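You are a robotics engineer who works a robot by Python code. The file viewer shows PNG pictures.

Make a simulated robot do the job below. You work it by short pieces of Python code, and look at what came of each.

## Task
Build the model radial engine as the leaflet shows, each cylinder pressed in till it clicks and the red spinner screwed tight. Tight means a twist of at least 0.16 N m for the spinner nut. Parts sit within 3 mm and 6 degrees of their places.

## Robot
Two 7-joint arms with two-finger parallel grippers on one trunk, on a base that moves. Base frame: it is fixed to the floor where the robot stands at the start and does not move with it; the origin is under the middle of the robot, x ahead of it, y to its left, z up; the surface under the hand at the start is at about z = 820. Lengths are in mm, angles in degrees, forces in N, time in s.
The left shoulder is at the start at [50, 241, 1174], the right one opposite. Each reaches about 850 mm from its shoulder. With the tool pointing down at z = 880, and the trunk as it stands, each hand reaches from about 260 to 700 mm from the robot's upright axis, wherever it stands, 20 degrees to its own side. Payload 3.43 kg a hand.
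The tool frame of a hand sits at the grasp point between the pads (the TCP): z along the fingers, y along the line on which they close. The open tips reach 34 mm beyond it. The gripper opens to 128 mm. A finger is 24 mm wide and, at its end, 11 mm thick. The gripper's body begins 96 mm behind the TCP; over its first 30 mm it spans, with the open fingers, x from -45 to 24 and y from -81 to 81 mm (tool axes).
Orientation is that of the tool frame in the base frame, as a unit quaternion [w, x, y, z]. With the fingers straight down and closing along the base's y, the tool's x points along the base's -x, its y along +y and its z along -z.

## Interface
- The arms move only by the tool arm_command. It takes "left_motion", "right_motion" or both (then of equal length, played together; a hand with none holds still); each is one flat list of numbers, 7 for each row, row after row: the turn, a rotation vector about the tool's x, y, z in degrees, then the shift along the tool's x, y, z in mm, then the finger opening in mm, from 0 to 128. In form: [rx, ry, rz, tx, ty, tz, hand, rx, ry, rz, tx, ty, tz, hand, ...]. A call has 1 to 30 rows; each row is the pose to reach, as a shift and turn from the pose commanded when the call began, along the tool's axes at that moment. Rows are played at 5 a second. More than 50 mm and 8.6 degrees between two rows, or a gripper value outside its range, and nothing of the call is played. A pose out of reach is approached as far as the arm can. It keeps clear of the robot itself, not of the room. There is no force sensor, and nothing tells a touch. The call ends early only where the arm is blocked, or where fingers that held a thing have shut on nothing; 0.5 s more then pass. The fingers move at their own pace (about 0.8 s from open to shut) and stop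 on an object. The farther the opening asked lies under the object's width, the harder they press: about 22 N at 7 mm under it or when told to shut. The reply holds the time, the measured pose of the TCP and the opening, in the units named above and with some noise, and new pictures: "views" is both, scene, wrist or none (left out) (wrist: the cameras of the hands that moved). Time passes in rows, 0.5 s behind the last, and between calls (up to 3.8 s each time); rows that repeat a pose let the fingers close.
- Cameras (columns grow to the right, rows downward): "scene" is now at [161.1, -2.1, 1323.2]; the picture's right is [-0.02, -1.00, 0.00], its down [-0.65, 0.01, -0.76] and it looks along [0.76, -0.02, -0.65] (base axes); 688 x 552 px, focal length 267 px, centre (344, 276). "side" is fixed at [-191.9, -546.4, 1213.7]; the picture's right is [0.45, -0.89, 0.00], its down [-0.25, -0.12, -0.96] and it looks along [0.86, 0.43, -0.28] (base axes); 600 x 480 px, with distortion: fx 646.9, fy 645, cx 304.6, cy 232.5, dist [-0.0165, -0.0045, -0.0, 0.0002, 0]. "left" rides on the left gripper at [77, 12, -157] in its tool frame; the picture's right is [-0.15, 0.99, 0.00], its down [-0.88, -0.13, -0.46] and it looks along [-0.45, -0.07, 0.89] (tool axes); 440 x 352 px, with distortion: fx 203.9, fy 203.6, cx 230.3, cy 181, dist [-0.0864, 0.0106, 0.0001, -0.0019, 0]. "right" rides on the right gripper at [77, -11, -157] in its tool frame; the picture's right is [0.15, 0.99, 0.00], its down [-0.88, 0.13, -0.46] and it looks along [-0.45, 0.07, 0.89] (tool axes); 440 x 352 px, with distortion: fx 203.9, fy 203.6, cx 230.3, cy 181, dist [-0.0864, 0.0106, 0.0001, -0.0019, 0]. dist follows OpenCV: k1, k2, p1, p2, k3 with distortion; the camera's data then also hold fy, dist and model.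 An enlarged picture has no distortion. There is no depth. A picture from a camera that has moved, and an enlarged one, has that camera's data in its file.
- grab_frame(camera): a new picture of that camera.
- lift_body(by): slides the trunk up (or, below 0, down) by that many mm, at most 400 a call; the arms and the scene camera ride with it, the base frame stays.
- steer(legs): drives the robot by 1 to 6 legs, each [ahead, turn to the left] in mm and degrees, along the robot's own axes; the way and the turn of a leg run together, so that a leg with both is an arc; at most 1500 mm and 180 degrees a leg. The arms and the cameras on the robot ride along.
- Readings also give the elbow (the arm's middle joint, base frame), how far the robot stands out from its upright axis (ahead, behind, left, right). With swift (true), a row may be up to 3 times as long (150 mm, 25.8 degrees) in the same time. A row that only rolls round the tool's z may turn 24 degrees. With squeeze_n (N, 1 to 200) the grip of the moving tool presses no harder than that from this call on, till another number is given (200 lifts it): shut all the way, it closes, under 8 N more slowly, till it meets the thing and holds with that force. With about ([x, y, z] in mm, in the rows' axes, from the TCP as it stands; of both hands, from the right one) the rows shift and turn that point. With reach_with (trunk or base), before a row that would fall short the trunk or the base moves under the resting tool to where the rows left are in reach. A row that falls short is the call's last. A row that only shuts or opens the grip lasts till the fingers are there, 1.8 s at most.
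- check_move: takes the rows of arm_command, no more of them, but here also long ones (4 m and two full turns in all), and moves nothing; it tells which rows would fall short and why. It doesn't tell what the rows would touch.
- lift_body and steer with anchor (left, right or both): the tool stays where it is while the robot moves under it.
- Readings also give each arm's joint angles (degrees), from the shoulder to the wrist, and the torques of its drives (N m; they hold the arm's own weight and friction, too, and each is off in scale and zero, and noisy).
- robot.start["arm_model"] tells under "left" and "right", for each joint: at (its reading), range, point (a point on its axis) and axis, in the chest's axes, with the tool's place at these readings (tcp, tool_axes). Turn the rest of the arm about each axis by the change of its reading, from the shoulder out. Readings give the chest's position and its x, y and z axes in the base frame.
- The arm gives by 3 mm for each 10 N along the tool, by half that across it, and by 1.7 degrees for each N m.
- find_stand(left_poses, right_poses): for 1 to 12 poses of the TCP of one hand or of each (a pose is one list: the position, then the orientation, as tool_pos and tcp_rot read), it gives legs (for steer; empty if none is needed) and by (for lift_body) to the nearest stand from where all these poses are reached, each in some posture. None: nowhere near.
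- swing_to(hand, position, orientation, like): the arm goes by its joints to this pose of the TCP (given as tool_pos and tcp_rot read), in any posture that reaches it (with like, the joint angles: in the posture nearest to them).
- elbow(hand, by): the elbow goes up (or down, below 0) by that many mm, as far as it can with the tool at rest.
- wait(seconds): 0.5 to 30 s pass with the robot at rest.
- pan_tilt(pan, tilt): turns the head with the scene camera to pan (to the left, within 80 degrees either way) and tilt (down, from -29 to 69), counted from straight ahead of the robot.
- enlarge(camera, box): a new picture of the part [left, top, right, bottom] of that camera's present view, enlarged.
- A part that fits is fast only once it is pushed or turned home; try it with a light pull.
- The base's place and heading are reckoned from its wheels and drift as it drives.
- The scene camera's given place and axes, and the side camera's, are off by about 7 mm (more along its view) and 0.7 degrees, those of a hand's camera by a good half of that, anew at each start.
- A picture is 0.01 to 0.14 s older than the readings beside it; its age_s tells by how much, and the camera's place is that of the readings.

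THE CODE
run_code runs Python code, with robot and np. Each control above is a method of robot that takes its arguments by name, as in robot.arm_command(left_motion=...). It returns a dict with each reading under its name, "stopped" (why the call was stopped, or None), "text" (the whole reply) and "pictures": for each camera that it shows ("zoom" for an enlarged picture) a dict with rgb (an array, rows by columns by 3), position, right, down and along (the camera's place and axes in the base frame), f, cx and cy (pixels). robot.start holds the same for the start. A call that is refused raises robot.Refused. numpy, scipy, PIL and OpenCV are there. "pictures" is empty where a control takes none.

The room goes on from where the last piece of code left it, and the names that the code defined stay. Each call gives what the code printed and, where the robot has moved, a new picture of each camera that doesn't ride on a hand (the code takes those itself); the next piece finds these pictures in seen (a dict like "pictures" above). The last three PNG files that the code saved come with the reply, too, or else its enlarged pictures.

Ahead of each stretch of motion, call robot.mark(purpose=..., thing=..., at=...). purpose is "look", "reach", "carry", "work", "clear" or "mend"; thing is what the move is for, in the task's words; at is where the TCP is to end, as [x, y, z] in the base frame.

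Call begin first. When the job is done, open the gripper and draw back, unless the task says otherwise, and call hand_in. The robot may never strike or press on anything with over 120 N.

Request:
begin()

```text
The code runs in /workdir/runs/start0.
t: 0.0
left_tool_pos: [439.4, 42.9, 1173.6]
left_tcp_rot: [0.0, -0.001, 1.0, 0.001]
left_opening: 128.1
left_joint angles: [122.4, 15.2, -91.8, 79.1, 119.9, -102.1, 66.7]
left_joint torques: [13.76, 0.86, 4.89, -3.64, -0.07, 0.11, 0.01]
left_elbow: [306.2, 302.8, 1335.8]
right_tool_pos: [378.7, -226.0, 1215.7]
right_tcp_rot: [0.0, 0.001, 1.0, 0.002]
right_opening: 128.0
right_joint angles: [127.5, 45.8, -86.2, 97.7, -57.3, 115.2, -119.5]
right_joint torques: [9.04, -2.51, 5.35, -2.65, 0.02, 0.02, -0.04]
right_elbow: [232.5, -451.4, 1316.0]
trunk travel left (down, up): [-345.0, 56.0]
robot x, y, heading: [-2.3, 0.9, 0.1]
stands out: [484.0, 280.0, 363.0, 513.0]
chest position: [-0.4, 0.5, 1173.6]
chest axes: [[1.0, 0.0, 0.0], [0.0, 1.0, 0.0], [0.0, 0.0, 1.0]]
head pan, tilt: [-1.3, 40.2]
at 0 s; pictures: scene, side
```

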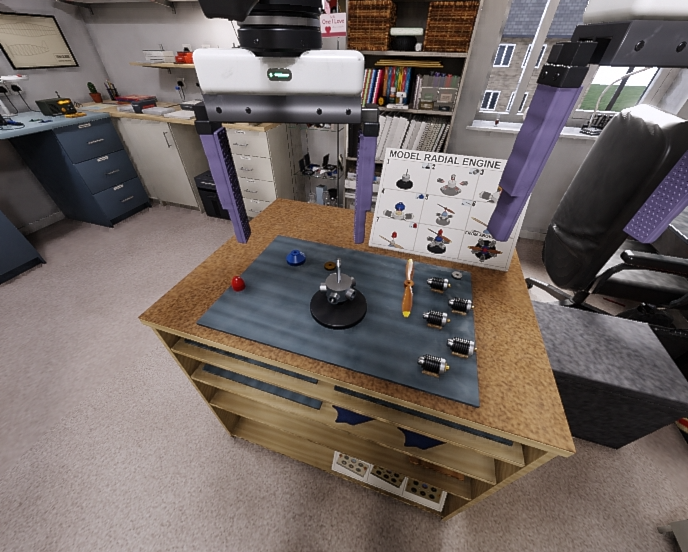

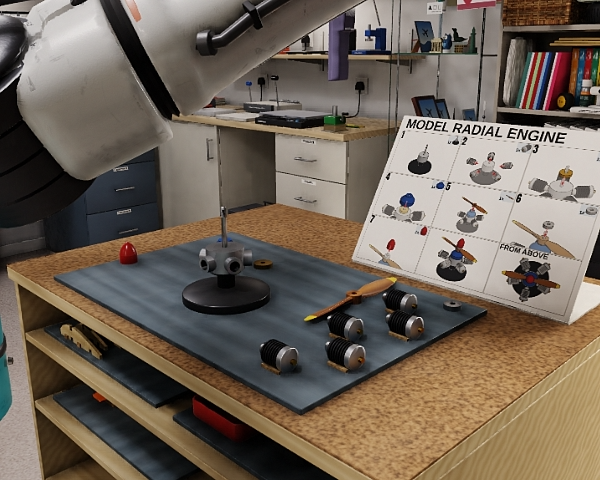

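```python
from PIL import Image
import json
print(robot.start.keys())
print(json.dumps(robot.start['arm_model'],default=lambda o:o.tolist()))
def save(p,name,scale=1):
    im=Image.fromarray(np.asarray(p['rgb']).astype(np.uint8))
    if scale!=1: im=im.resize((int(im.width*scale),int(im.height*scale)),Image.LANCZOS)
    im.save(name)
r=robot.enlarge(camera='side',box=[350,105,600,325])
print(r['text'])
p=r['pictures']['zoom']; print({k:v for k,v in p.items() if k!='rgb'}, p['rgb'].shape)
save(p,'a.png',1.5)
```

```text
dict_keys(['stopped', 'text', 't', 'left_tool_pos', 'left_tcp_rot', 'left_opening', 'left_joint angles', 'left_joint torques', 'left_elbow', 'right_tool_pos', 'right_tcp_rot', 'right_opening', 'right_joint angles', 'right_joint torques', 'right_elbow', 'trunk travel left (down, up)', 'robot x, y, heading', 'stands out', 'chest position', 'chest axes', 'head pan, tilt', 'pictures', 'arm_model'])
{"left": {"at": [122.41, 15.17, -91.77, 79.11, 119.86, -102.08, 66.75], "range": [[-66.0, 170.0], [-23.0, 147.0], [-147.0, 147.0], [2.0, 144.0], [-164.0, 164.0], [-115.0, 115.0], [-172.0, 172.0]], "point": [[50.0, 176.8, 0.0], [50.0, 241.2, 0.0], [125.8, 265.5, 48.1], [307.3, 303.0, 162.7], [359.6, 225.6, 192.5], [438.6, 42.4, 235.3], [438.6, 42.4, 180.3]], "axis": [[0.0, -1.0, 0.0], [-0.536, 0.0, 0.8442], [-0.8148, -0.2617, -0.5173], [0.5289, 0.0298, -0.8481], [-0.3871, 0.8979, -0.2098], [-0.9183, -0.3958, 0.0003], [0.0001, 0.0007, 1.0]], "slides": [false, false, false, false, false, false, false], "tcp": [438.5, 42.2, -0.7], "tool_axes": [[-1.0, -0.0012, 0.0001], [-0.0012, 1.0, -0.0007], [-0.0001, -0.0007, -1.0]]}, "right": {"at": [127.51, 45.82, -86.17, 97.73, -57.34, 115.16, -119.53], "range": [[-66.0, 170.0], [-23.0, 147.0], [-147.0, 147.0], [2.0, 144.0], [-164.0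, 164.0], [-115.0, 115.0], [-172.0, 172.0]], "point": [[50.0, -176.7, 0.0], [50.0, -241.1, 0.0], [101.4, -307.8, 39.5], [231.9, -449.6, 141.3], [287.3, -386.5, 192.1], [378.6, -226.2, 279.2], [378.6, -226.1, 224.2]], "axis": [[0.0, -1.0, 0.0], [0.609, 0.0, -0.7932], [0.5528, -0.7171, 0.4244], [-0.6456, -0.0465, 0.7623], [0.4478, 0.7855, 0.4272], [-0.8692, 0.4944, 0.0019], [-0.0006, 0.0029, -1.0]], "slides": [false, false, false, false, false, false, false], "tcp": [378.5, -225.6, 43.2], "tool_axes": [[-1.0, 0.0017, 0.0006], [0.0017, 1.0, 0.0029], [-0.0006, 0.0029, -1.0]]}}
2.16 times; it has an f, cx and cy of its own
{'position': array([-191.9, -546.4, 1213.7]), 'right': array([ 0.4503, -0.8929,  0.    ]), 'down': array([-0.2475, -0.1248, -0.9608]), 'along': array([ 0.8579,  0.4326, -0.2771]), 'f': 1398.0, 'cx': -69.7, 'cy': 277.4, 'age_s': 0.029} (479, 600, 3)
at 0 s; pictures: a.png
```

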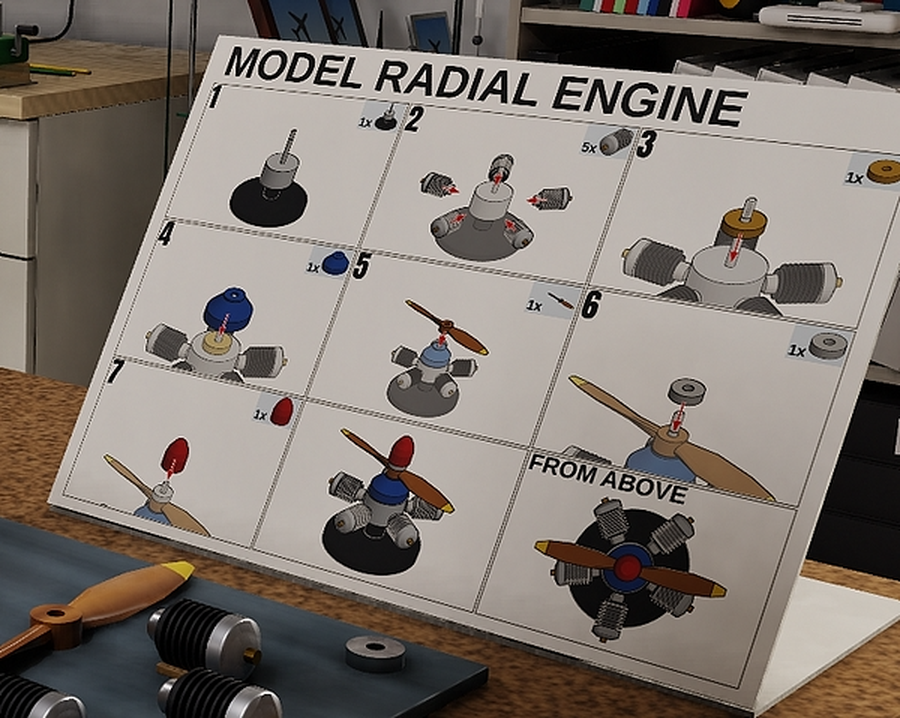

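```python
def zoom(cam,box,name=None,scale=1.5):
    r=robot.enlarge(camera=cam,box=[float(b) for b in box])
    p=r['pictures']['zoom']
    if name: save(p,name,scale)
    return p
zoom('side',[385,125,500,217],'a.png',1.8)
zoom('side',[480,135,600,231],'b.png',1.8)
zoom('side',[360,195,495,303],'c.png',1.8);
```

```text
at 0 s; pictures: a.png, b.png, c.png
```

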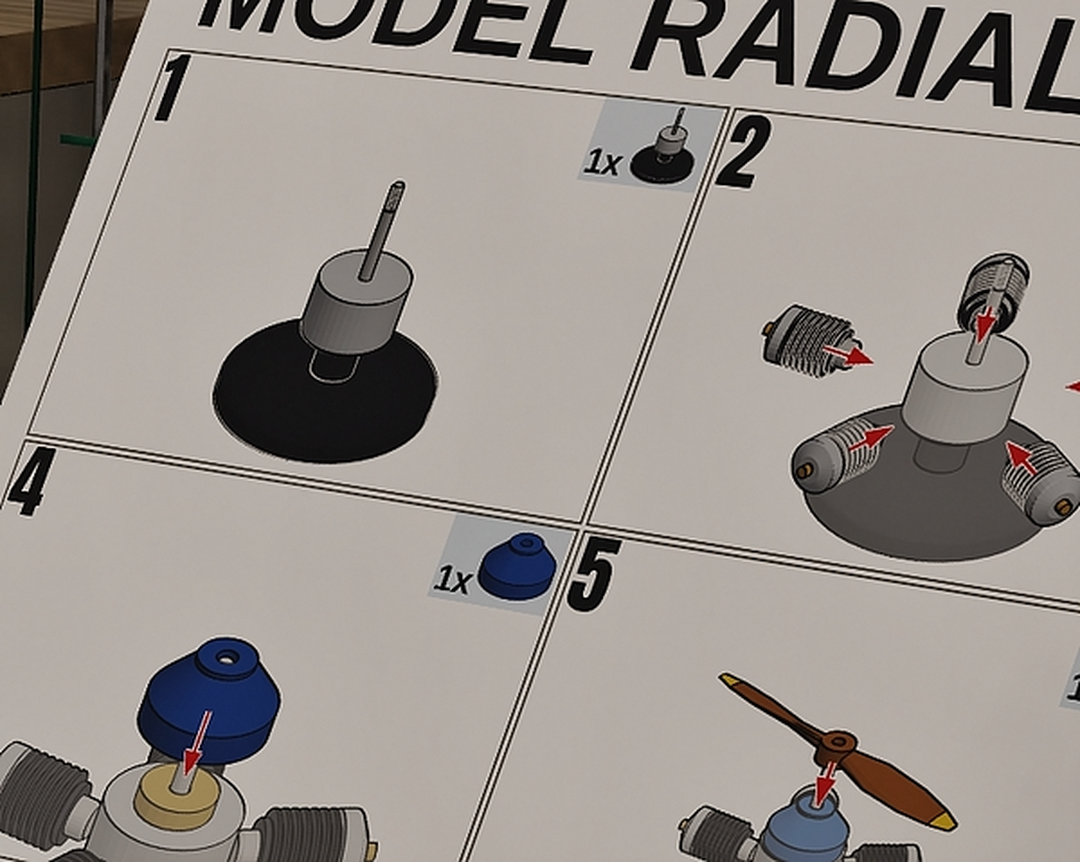

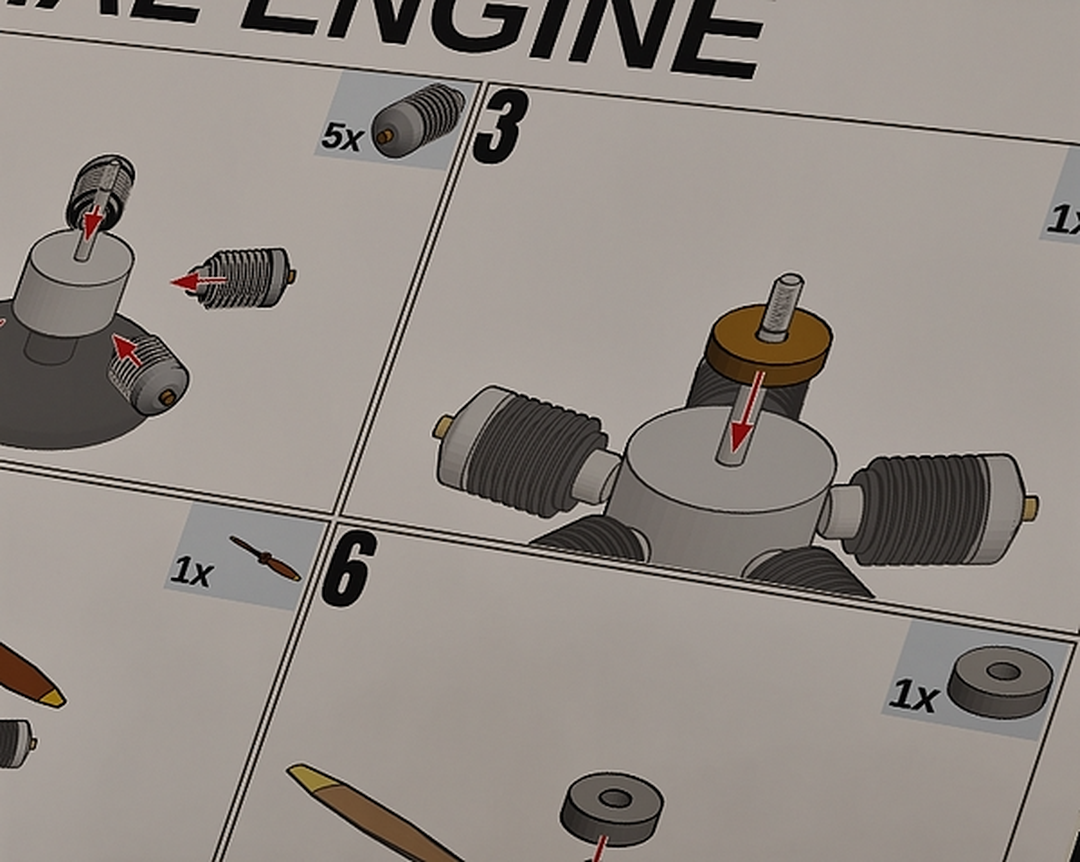

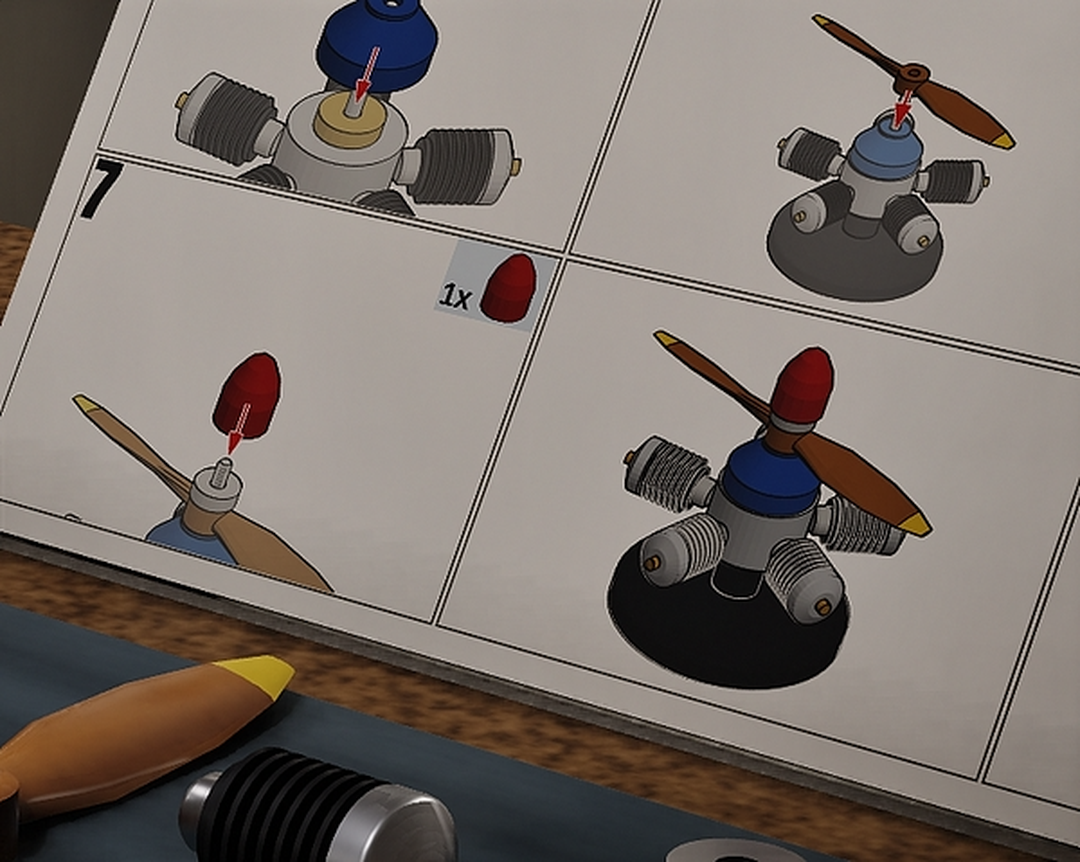

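```python
zoom('side',[480,225,590,313],'a.png',1.8)
zoom('side',[160,200,300,320],'b.png',1.8)
zoom('side',[250,260,470,400],'c.png',1.8);
```

```text
at 0 s; pictures: a.png, b.png, c.png
```

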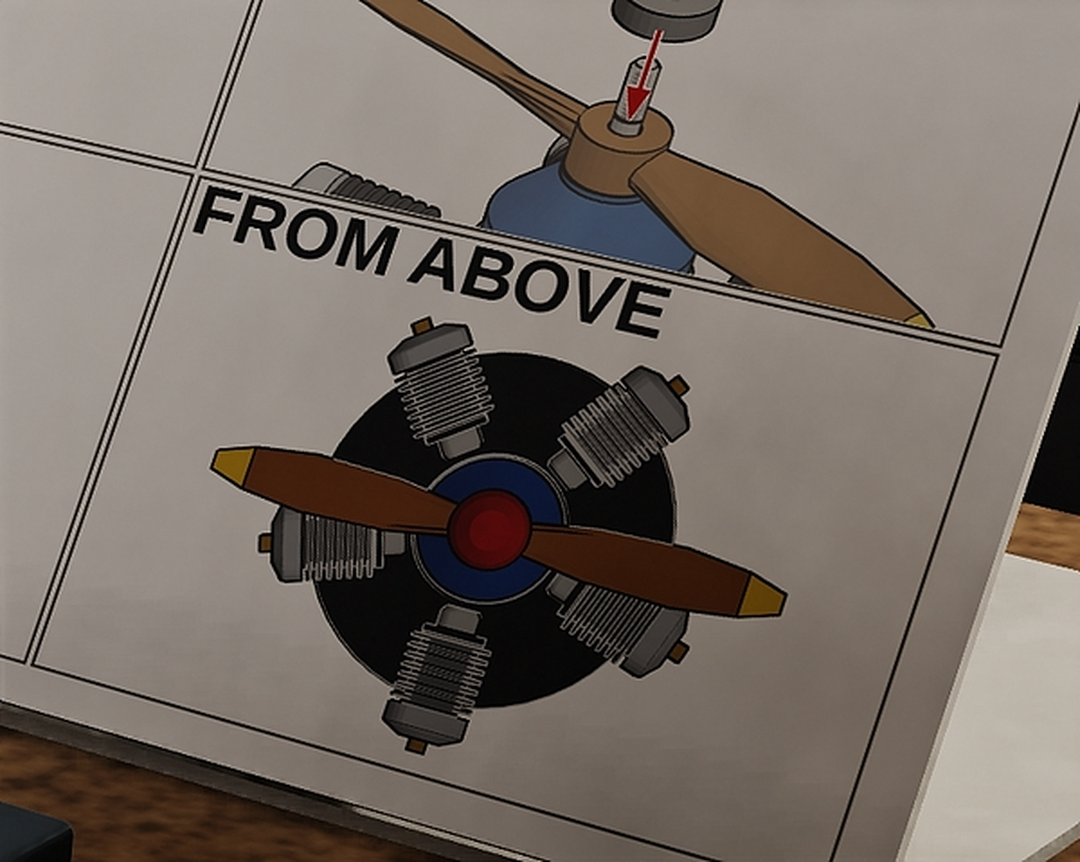

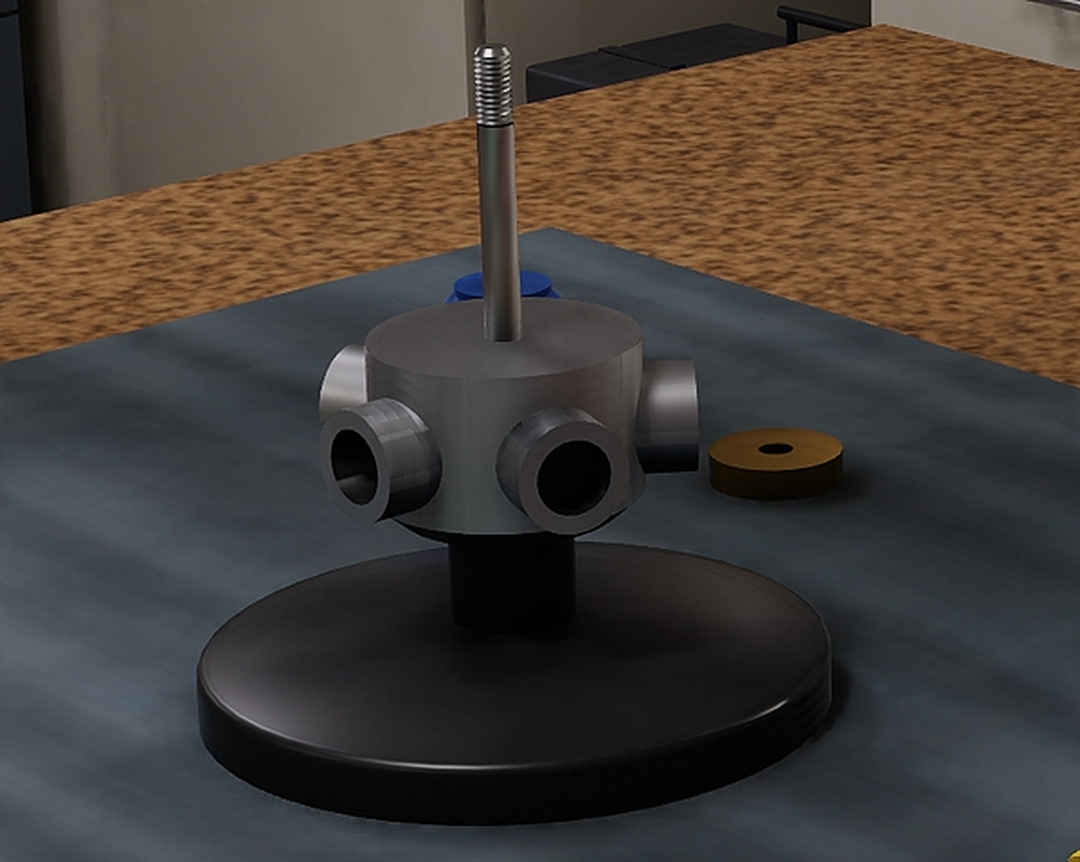

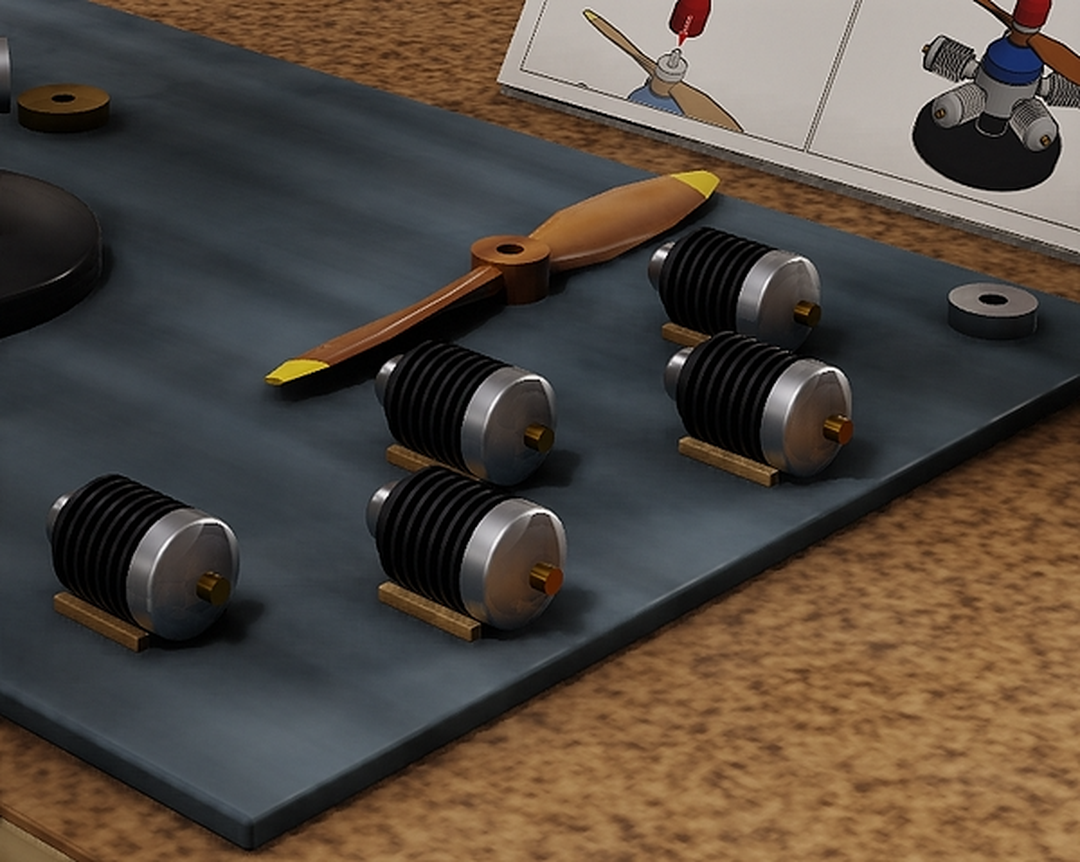

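```python
Z={}
Z['sc_eng']=zoom('scene',[285,245,400,337],'a.png',1.6)
Z['sc_cyl']=zoom('scene',[365,250,525,385],'b.png',1.6)
Z['sc_left']=zoom('scene',[215,220,345,325],'c.png',1.6);
```

```text
at 0 s; pictures: a.png, b.png, c.png
```

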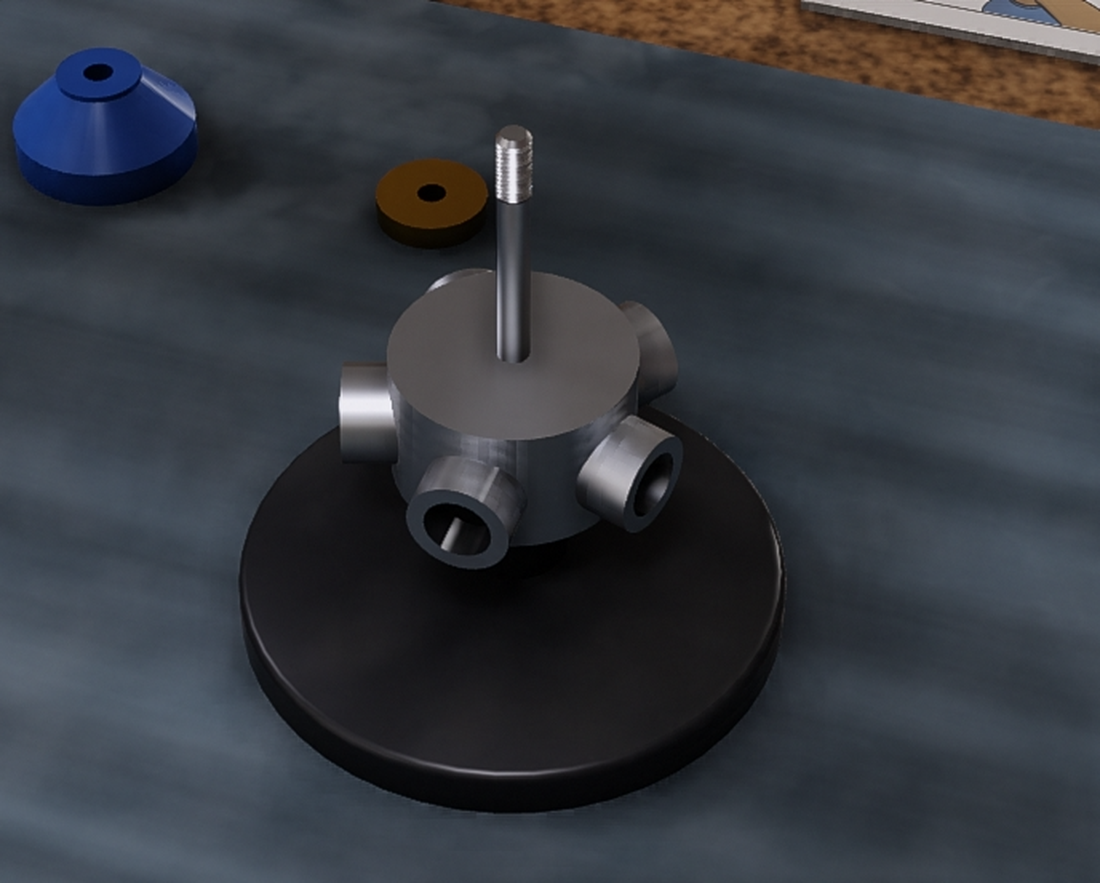

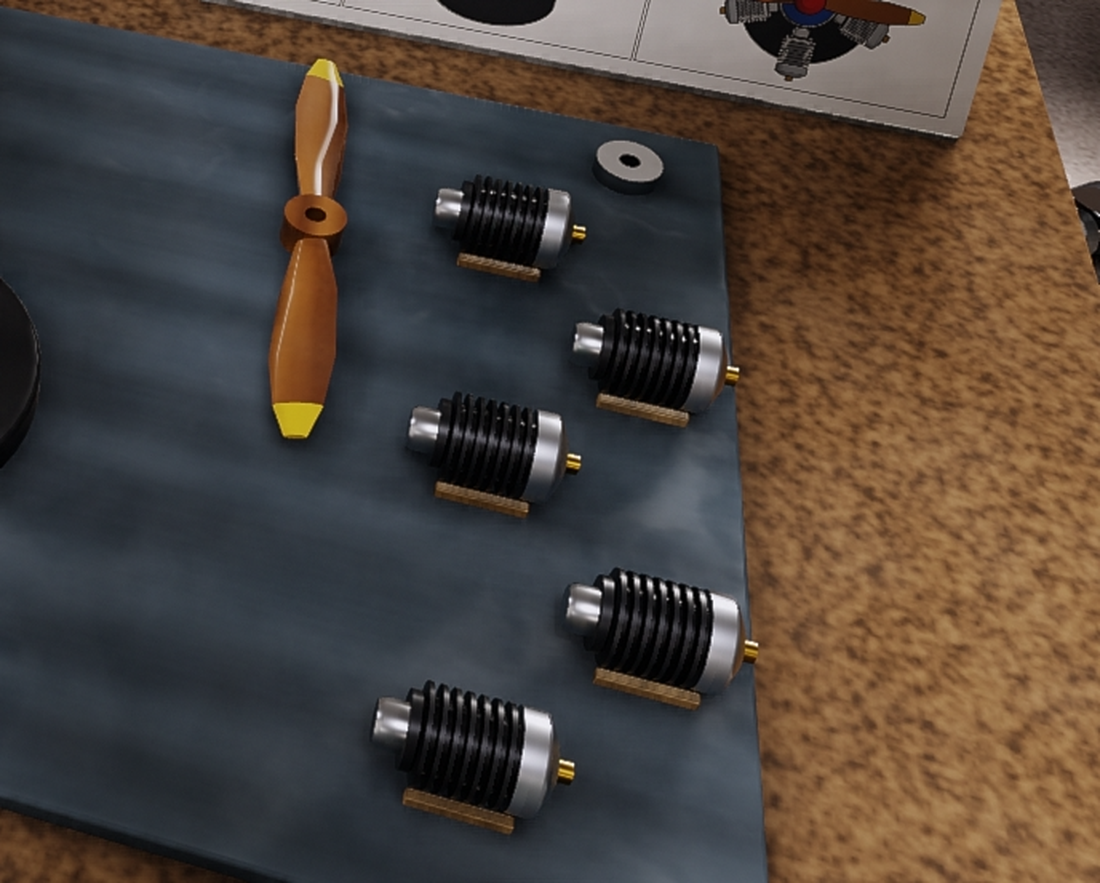

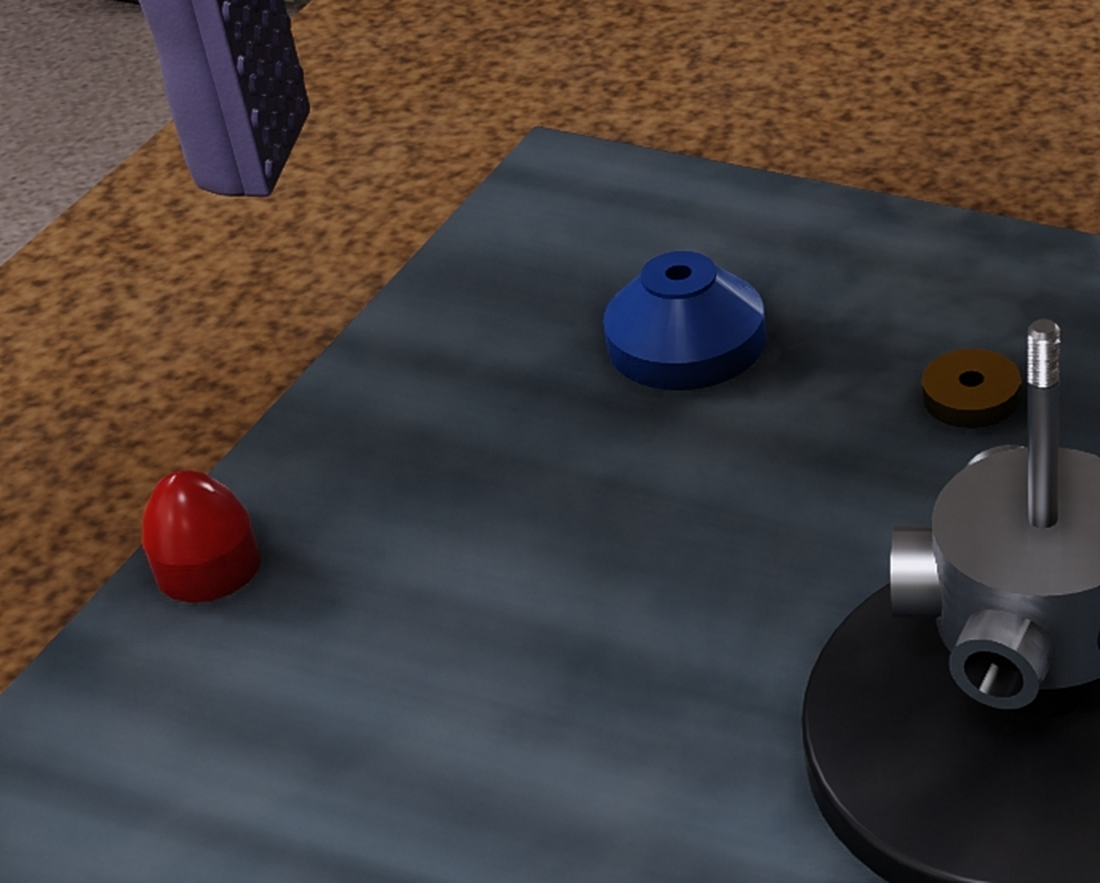

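```python
for c,n in (('left','a.png'),('right','b.png')):
    r=robot.grab_frame(camera=c); p=r['pictures'][c]; save(p,n,2); print({k:v for k,v in p.items() if k!='rgb'}); print(r['text'])
```

```text
{'position': array([ 361.7,   55. , 1329.4]), 'right': array([ 0.1455,  0.9894, -0.0012]), 'down': array([ 0.8809, -0.129 ,  0.4553]), 'along': array([ 0.4504, -0.0673, -0.8903]), 'f': 203.9, 'cx': 230.3, 'cy': 181.0, 'fy': 203.6, 'dist': array([-0.0864,  0.0106,  0.0001, -0.0019,  0.    ]), 'model': 'radial', 'age_s': 0.032}
taken
{'position': array([ 301.4, -238.7, 1375.7]), 'right': array([-0.1452,  0.9894,  0.003 ]), 'down': array([0.881 , 0.1279, 0.4555]), 'along': array([ 0.4502,  0.0688, -0.8903]), 'f': 203.9, 'cx': 230.3, 'cy': 181.0, 'fy': 203.6, 'dist': array([-0.0864,  0.0106,  0.0001, -0.0019,  0.    ]), 'model': 'radial', 'age_s': 0.032}
taken
at 0 s; pictures: a.png, b.png
```

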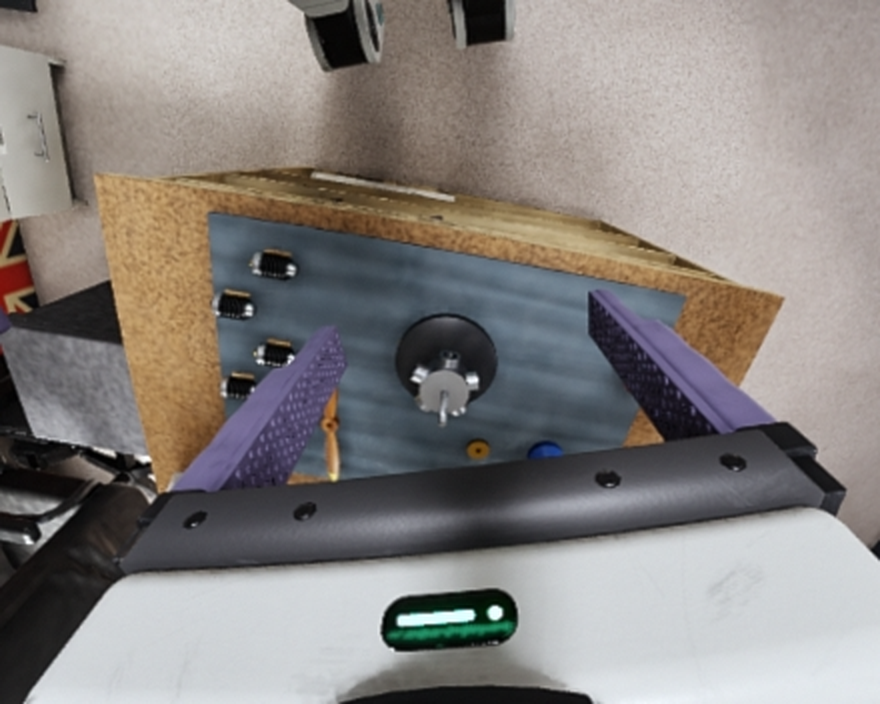

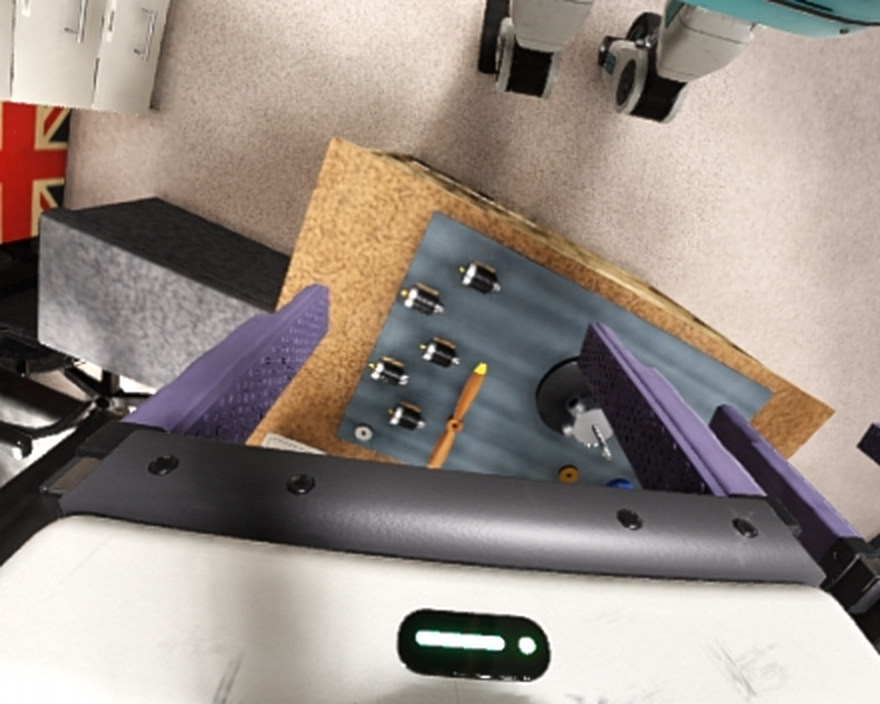

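```python
import cv2, time
from scipy.spatial.transform import Rotation as Rot, Slerp
from scipy.optimize import least_squares
from PIL import ImageDraw
np.set_printoptions(precision=2,suppress=True,linewidth=160)
def camR(p): return np.array([p['right'],p['down'],p['along']],float)
def proj(p,X):
    X=np.atleast_2d(np.asarray(X,float)); c=(X-p['position'])@camR(p).T
    x=c[:,0]/c[:,2]; y=c[:,1]/c[:,2]
    if p.get('dist') is not None:
        k1,k2,p1,p2,k3=p['dist']; r2=x*x+y*y; k=1+k1*r2+k2*r2*r2+k3*r2**3
        x,y=x*k+2*p1*x*y+p2*(r2+2*x*x), y*k+p1*(r2+2*y*y)+2*p2*x*y
    return np.c_[p['f']*x+p['cx'],p.get('fy',p['f'])*y+p['cy']]
def ray(p,uv):
    if p.get('dist') is not None:
        K=np.array([[p['f'],0,p['cx']],[0,p.get('fy',p['f']),p['cy']],[0,0,1]])
        x,y=cv2.undistortPoints(np.array([[uv]],float),K,np.array(p['dist']))[0,0]
    else: x=(uv[0]-p['cx'])/p['f']; y=(uv[1]-p['cy'])/p['f']
    d=np.array([x,y,1])@camR(p); return d/np.linalg.norm(d)
def onz(p,uv,z):
    d=ray(p,uv); return p['position']+d*(z-p['position'][2])/d[2]
def tri(obs):
    A=np.zeros((3,3));b=np.zeros(3)
    for p,uv in obs:
        d=ray(p,uv);M=np.eye(3)-np.outer(d,d);A+=M;b+=M@p['position']
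    X=np.linalg.solve(A,b)
    return X,[float(np.linalg.norm(np.cross(X-p['position'],ray(p,uv)))) for p,uv in obs]
F={c:robot.grab_frame(camera=c)['pictures'][c] for c in ('scene','side','left','right')}
for c in F: print(c,{k:v for k,v in F[c].items() if k!='rgb'})
pts={'shaft':dict(scene=(338.7,260),side=(223.5,207),left=(221.5,212),right=(304,228)),
'brass':dict(scene=(330,265),side=(262,262),left=(239,225),right=(284.5,237)),
'prop':dict(scene=(408.5,283),side=(353.5,293.5),left=(165,212),right=(227.5,213)),
'washer':dict(scene=(457,274.5),side=(452,304),right=(181.5,216.5)),
'red':dict(scene=(237,276),side=(127,243))}
for k,o in pts.items(): print(k,tri([(F[c],uv) for c,uv in o.items()]))
```

```text
scene {'position': array([ 161.1,   -2.1, 1323.2]), 'right': array([-0.02, -1.  ,  0.  ]), 'down': array([-0.65,  0.01, -0.76]), 'along': array([ 0.76, -0.02, -0.65]), 'f': 267.2, 'cx': 344.0, 'cy': 276.0, 'age_s': 0.029}
side {'position': array([-191.9, -546.4, 1213.7]), 'right': array([ 0.45, -0.89,  0.  ]), 'down': array([-0.25, -0.12, -0.96]), 'along': array([ 0.86,  0.43, -0.28]), 'f': 646.9, 'cx': 304.6, 'cy': 232.5, 'fy': 645.0, 'dist': array([-0.02, -0.  , -0.  ,  0.  ,  0.  ]), 'model': 'radial', 'age_s': 0.029}
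left {'position': array([ 361.7,   55. , 1329.4]), 'right': array([ 0.15,  0.99, -0.  ]), 'down': array([ 0.88, -0.13,  0.46]), 'along': array([ 0.45, -0.07, -0.89]), 'f': 203.9, 'cx': 230.3, 'cy': 181.0, 'fy': 203.6, 'dist': array([-0.09,  0.01,  0.  , -0.  ,  0.  ]), 'model': 'radial', 'age_s': 0.032}
right {'position': array([ 301.4, -238.7, 1375.7]), 'right': array([-0.15,  0.99,  0.  ]), 'down': array([0.88, 0.13, 0.46]), 'along': array([ 0.45,  0.07, -0.89]), 'f': 203.9, 'cx': 230.3, 'cy': 181.0, 'fy': 203.6, 'dist': array([-0.09,  0.01,  0.  , -0.  ,  0.  ]), 'model': 'radial', 'age_s': 0.032}
shaft (array([611.52,  -1.58, 978.68]), [6.477691518655021, 1.8729813449991586, 2.350266997650251, 3.0521847532944775])
brass (array([765.74,  22.96, 841.39]), [10.217778796497928, 3.8257102256220152, 3.6352021342650067, 3.1598669209010826])
prop (array([ 687.04, -188.3 ,  842.67]), [6.488573768817297, 1.4588095304469662, 4.620952324770659, 1.4575165166683284])
washer (array([ 729.89, -334.95,  836.56]), [4.250950409908062, 1.9660377858197153, 3.0395897365860454])
red (array([704.32, 274.19, 860.69]), [8.10424982259709, 8.104249822597112])
at 0 s; pictures: none, as the robot has not moved
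```

```python
SZ={'scene':(688,552),'side':(600,480),'left':(440,352),'right':(440,352)}
def cur(cam): return robot.grab_frame(camera=cam)['pictures'][cam]
def zat(cam,X,mag=6,full=None):
    full=full or cur(cam)
    u,v=proj(full,X)[0]; W,H=SZ[cam]; w=W/mag; h=H/mag
    l=min(max(u-w/2,0),W-w); t=min(max(v-h/2,0),H-h)
    p=zoom(cam,[l,t,l+w,t+h]); p['cam']=cam; return p
def crop(p,uv,half,out=400,marks=(),grid=True,gamma=1.0,step=None):
    im=np.asarray(p['rgb']).astype(np.float32)
    if gamma!=1: im=255*(im/255)**gamma
    s=out/(2*half); l=round(uv[0]-half); t=round(uv[1]-half)
    M=np.array([[s,0,-l*s],[0,s,-t*s]])
    o=cv2.warpAffine(im,M,(out,out),flags=cv2.INTER_CUBIC).clip(0,255).astype(np.uint8)
    I=Image.fromarray(o); d=ImageDraw.Draw(I)
    if grid:
        st=step or (10 if half<=40 else 20 if half<=100 else 50)
        for x in range(-(-l//st)*st,int(l+2*half),st):
            d.line([((x-l)*s,0),((x-l)*s,6)],fill=(255,255,0)); d.text(((x-l)*s-8,7),str(x),fill=(255,255,0))
        for y in range(-(-t//st)*st,int(t+2*half),st):
            d.line([(0,(y-t)*s),(6,(y-t)*s)],fill=(255,255,0)); d.text((8,(y-t)*s-5),str(y),fill=(255,255,0))
    for m in marks:
        pts,col=m
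        for q in np.atleast_2d(pts):
            x=(q[0]-l)*s;y=(q[1]-t)*s; d.ellipse([x-0.8,y-0.8,x+0.8,y+0.8],fill=col)
    return I
def mont(ims,cols,name):
    w=max(i.width for i in ims);h=max(i.height for i in ims); rows=-(-len(ims)//cols)
    M=Image.new('RGB',(w*cols,h*rows))
    for k,i in enumerate(ims): M.paste(i,((k%cols)*w,(k//cols)*h))
    M.save(name)
L0={'eng':[611,0,900],'brass':[766,23,838],'prop':[687,-188,842],'washer':[730,-335,836],'red':[704,274,845],'blue':onz(F['scene'],(296,257),840)}
for i,uv in enumerate([(432,365),(461,347),(435,318),(461,304),(438,284)]): L0['c%d'%i]=onz(F['scene'],uv,843)
print(L0)
Z0={}
for k,X in L0.items():
    for c in SZ:
        Z0[k,c]=zat(c,X,mag=(4 if (k=='eng' and c=='side') else 5 if k=='eng' and c!='scene' else 6),full=F[c])
mont([crop(Z0['eng',c],proj(Z0['eng',c],[611,0,885])[0],SZ[c][1]/2,700,gamma=0.7) for c in SZ],2,'a.png')
mont([crop(Z0[k,c],proj(Z0[k,c],L0[k])[0],100 if c in('side',) else 60,350,gamma=0.7) for k in ('brass','prop','washer','blue') for c in SZ],4,'b.png')
mont([crop(Z0[k,c],proj(Z0[k,c],L0[k])[0],160 if c in('side',) else 110,350,gamma=0.7) for k in ('c0','c1','c2','red') for c in SZ],4,'c.png')
```

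```text
{'eng': [611, 0, 900], 'brass': [766, 23, 838], 'prop': [687, -188, 842], 'washer': [730, -335, 836], 'red': [704, 274, 845], 'blue': array([826.22, 129.8 , 840.  ]), 'c0': array([ 450.02, -184.41,  843.  ]), 'c1': array([ 490.76, -257.43,  843.  ]), 'c2': array([ 571.77, -225.05,  843.  ]), 'c3': array([ 615.35, -302.24,  843.  ]), 'c4': array([ 690.31, -266.86,  843.  ])}
at 0 s; pictures: a.png, b.png, c.png
```

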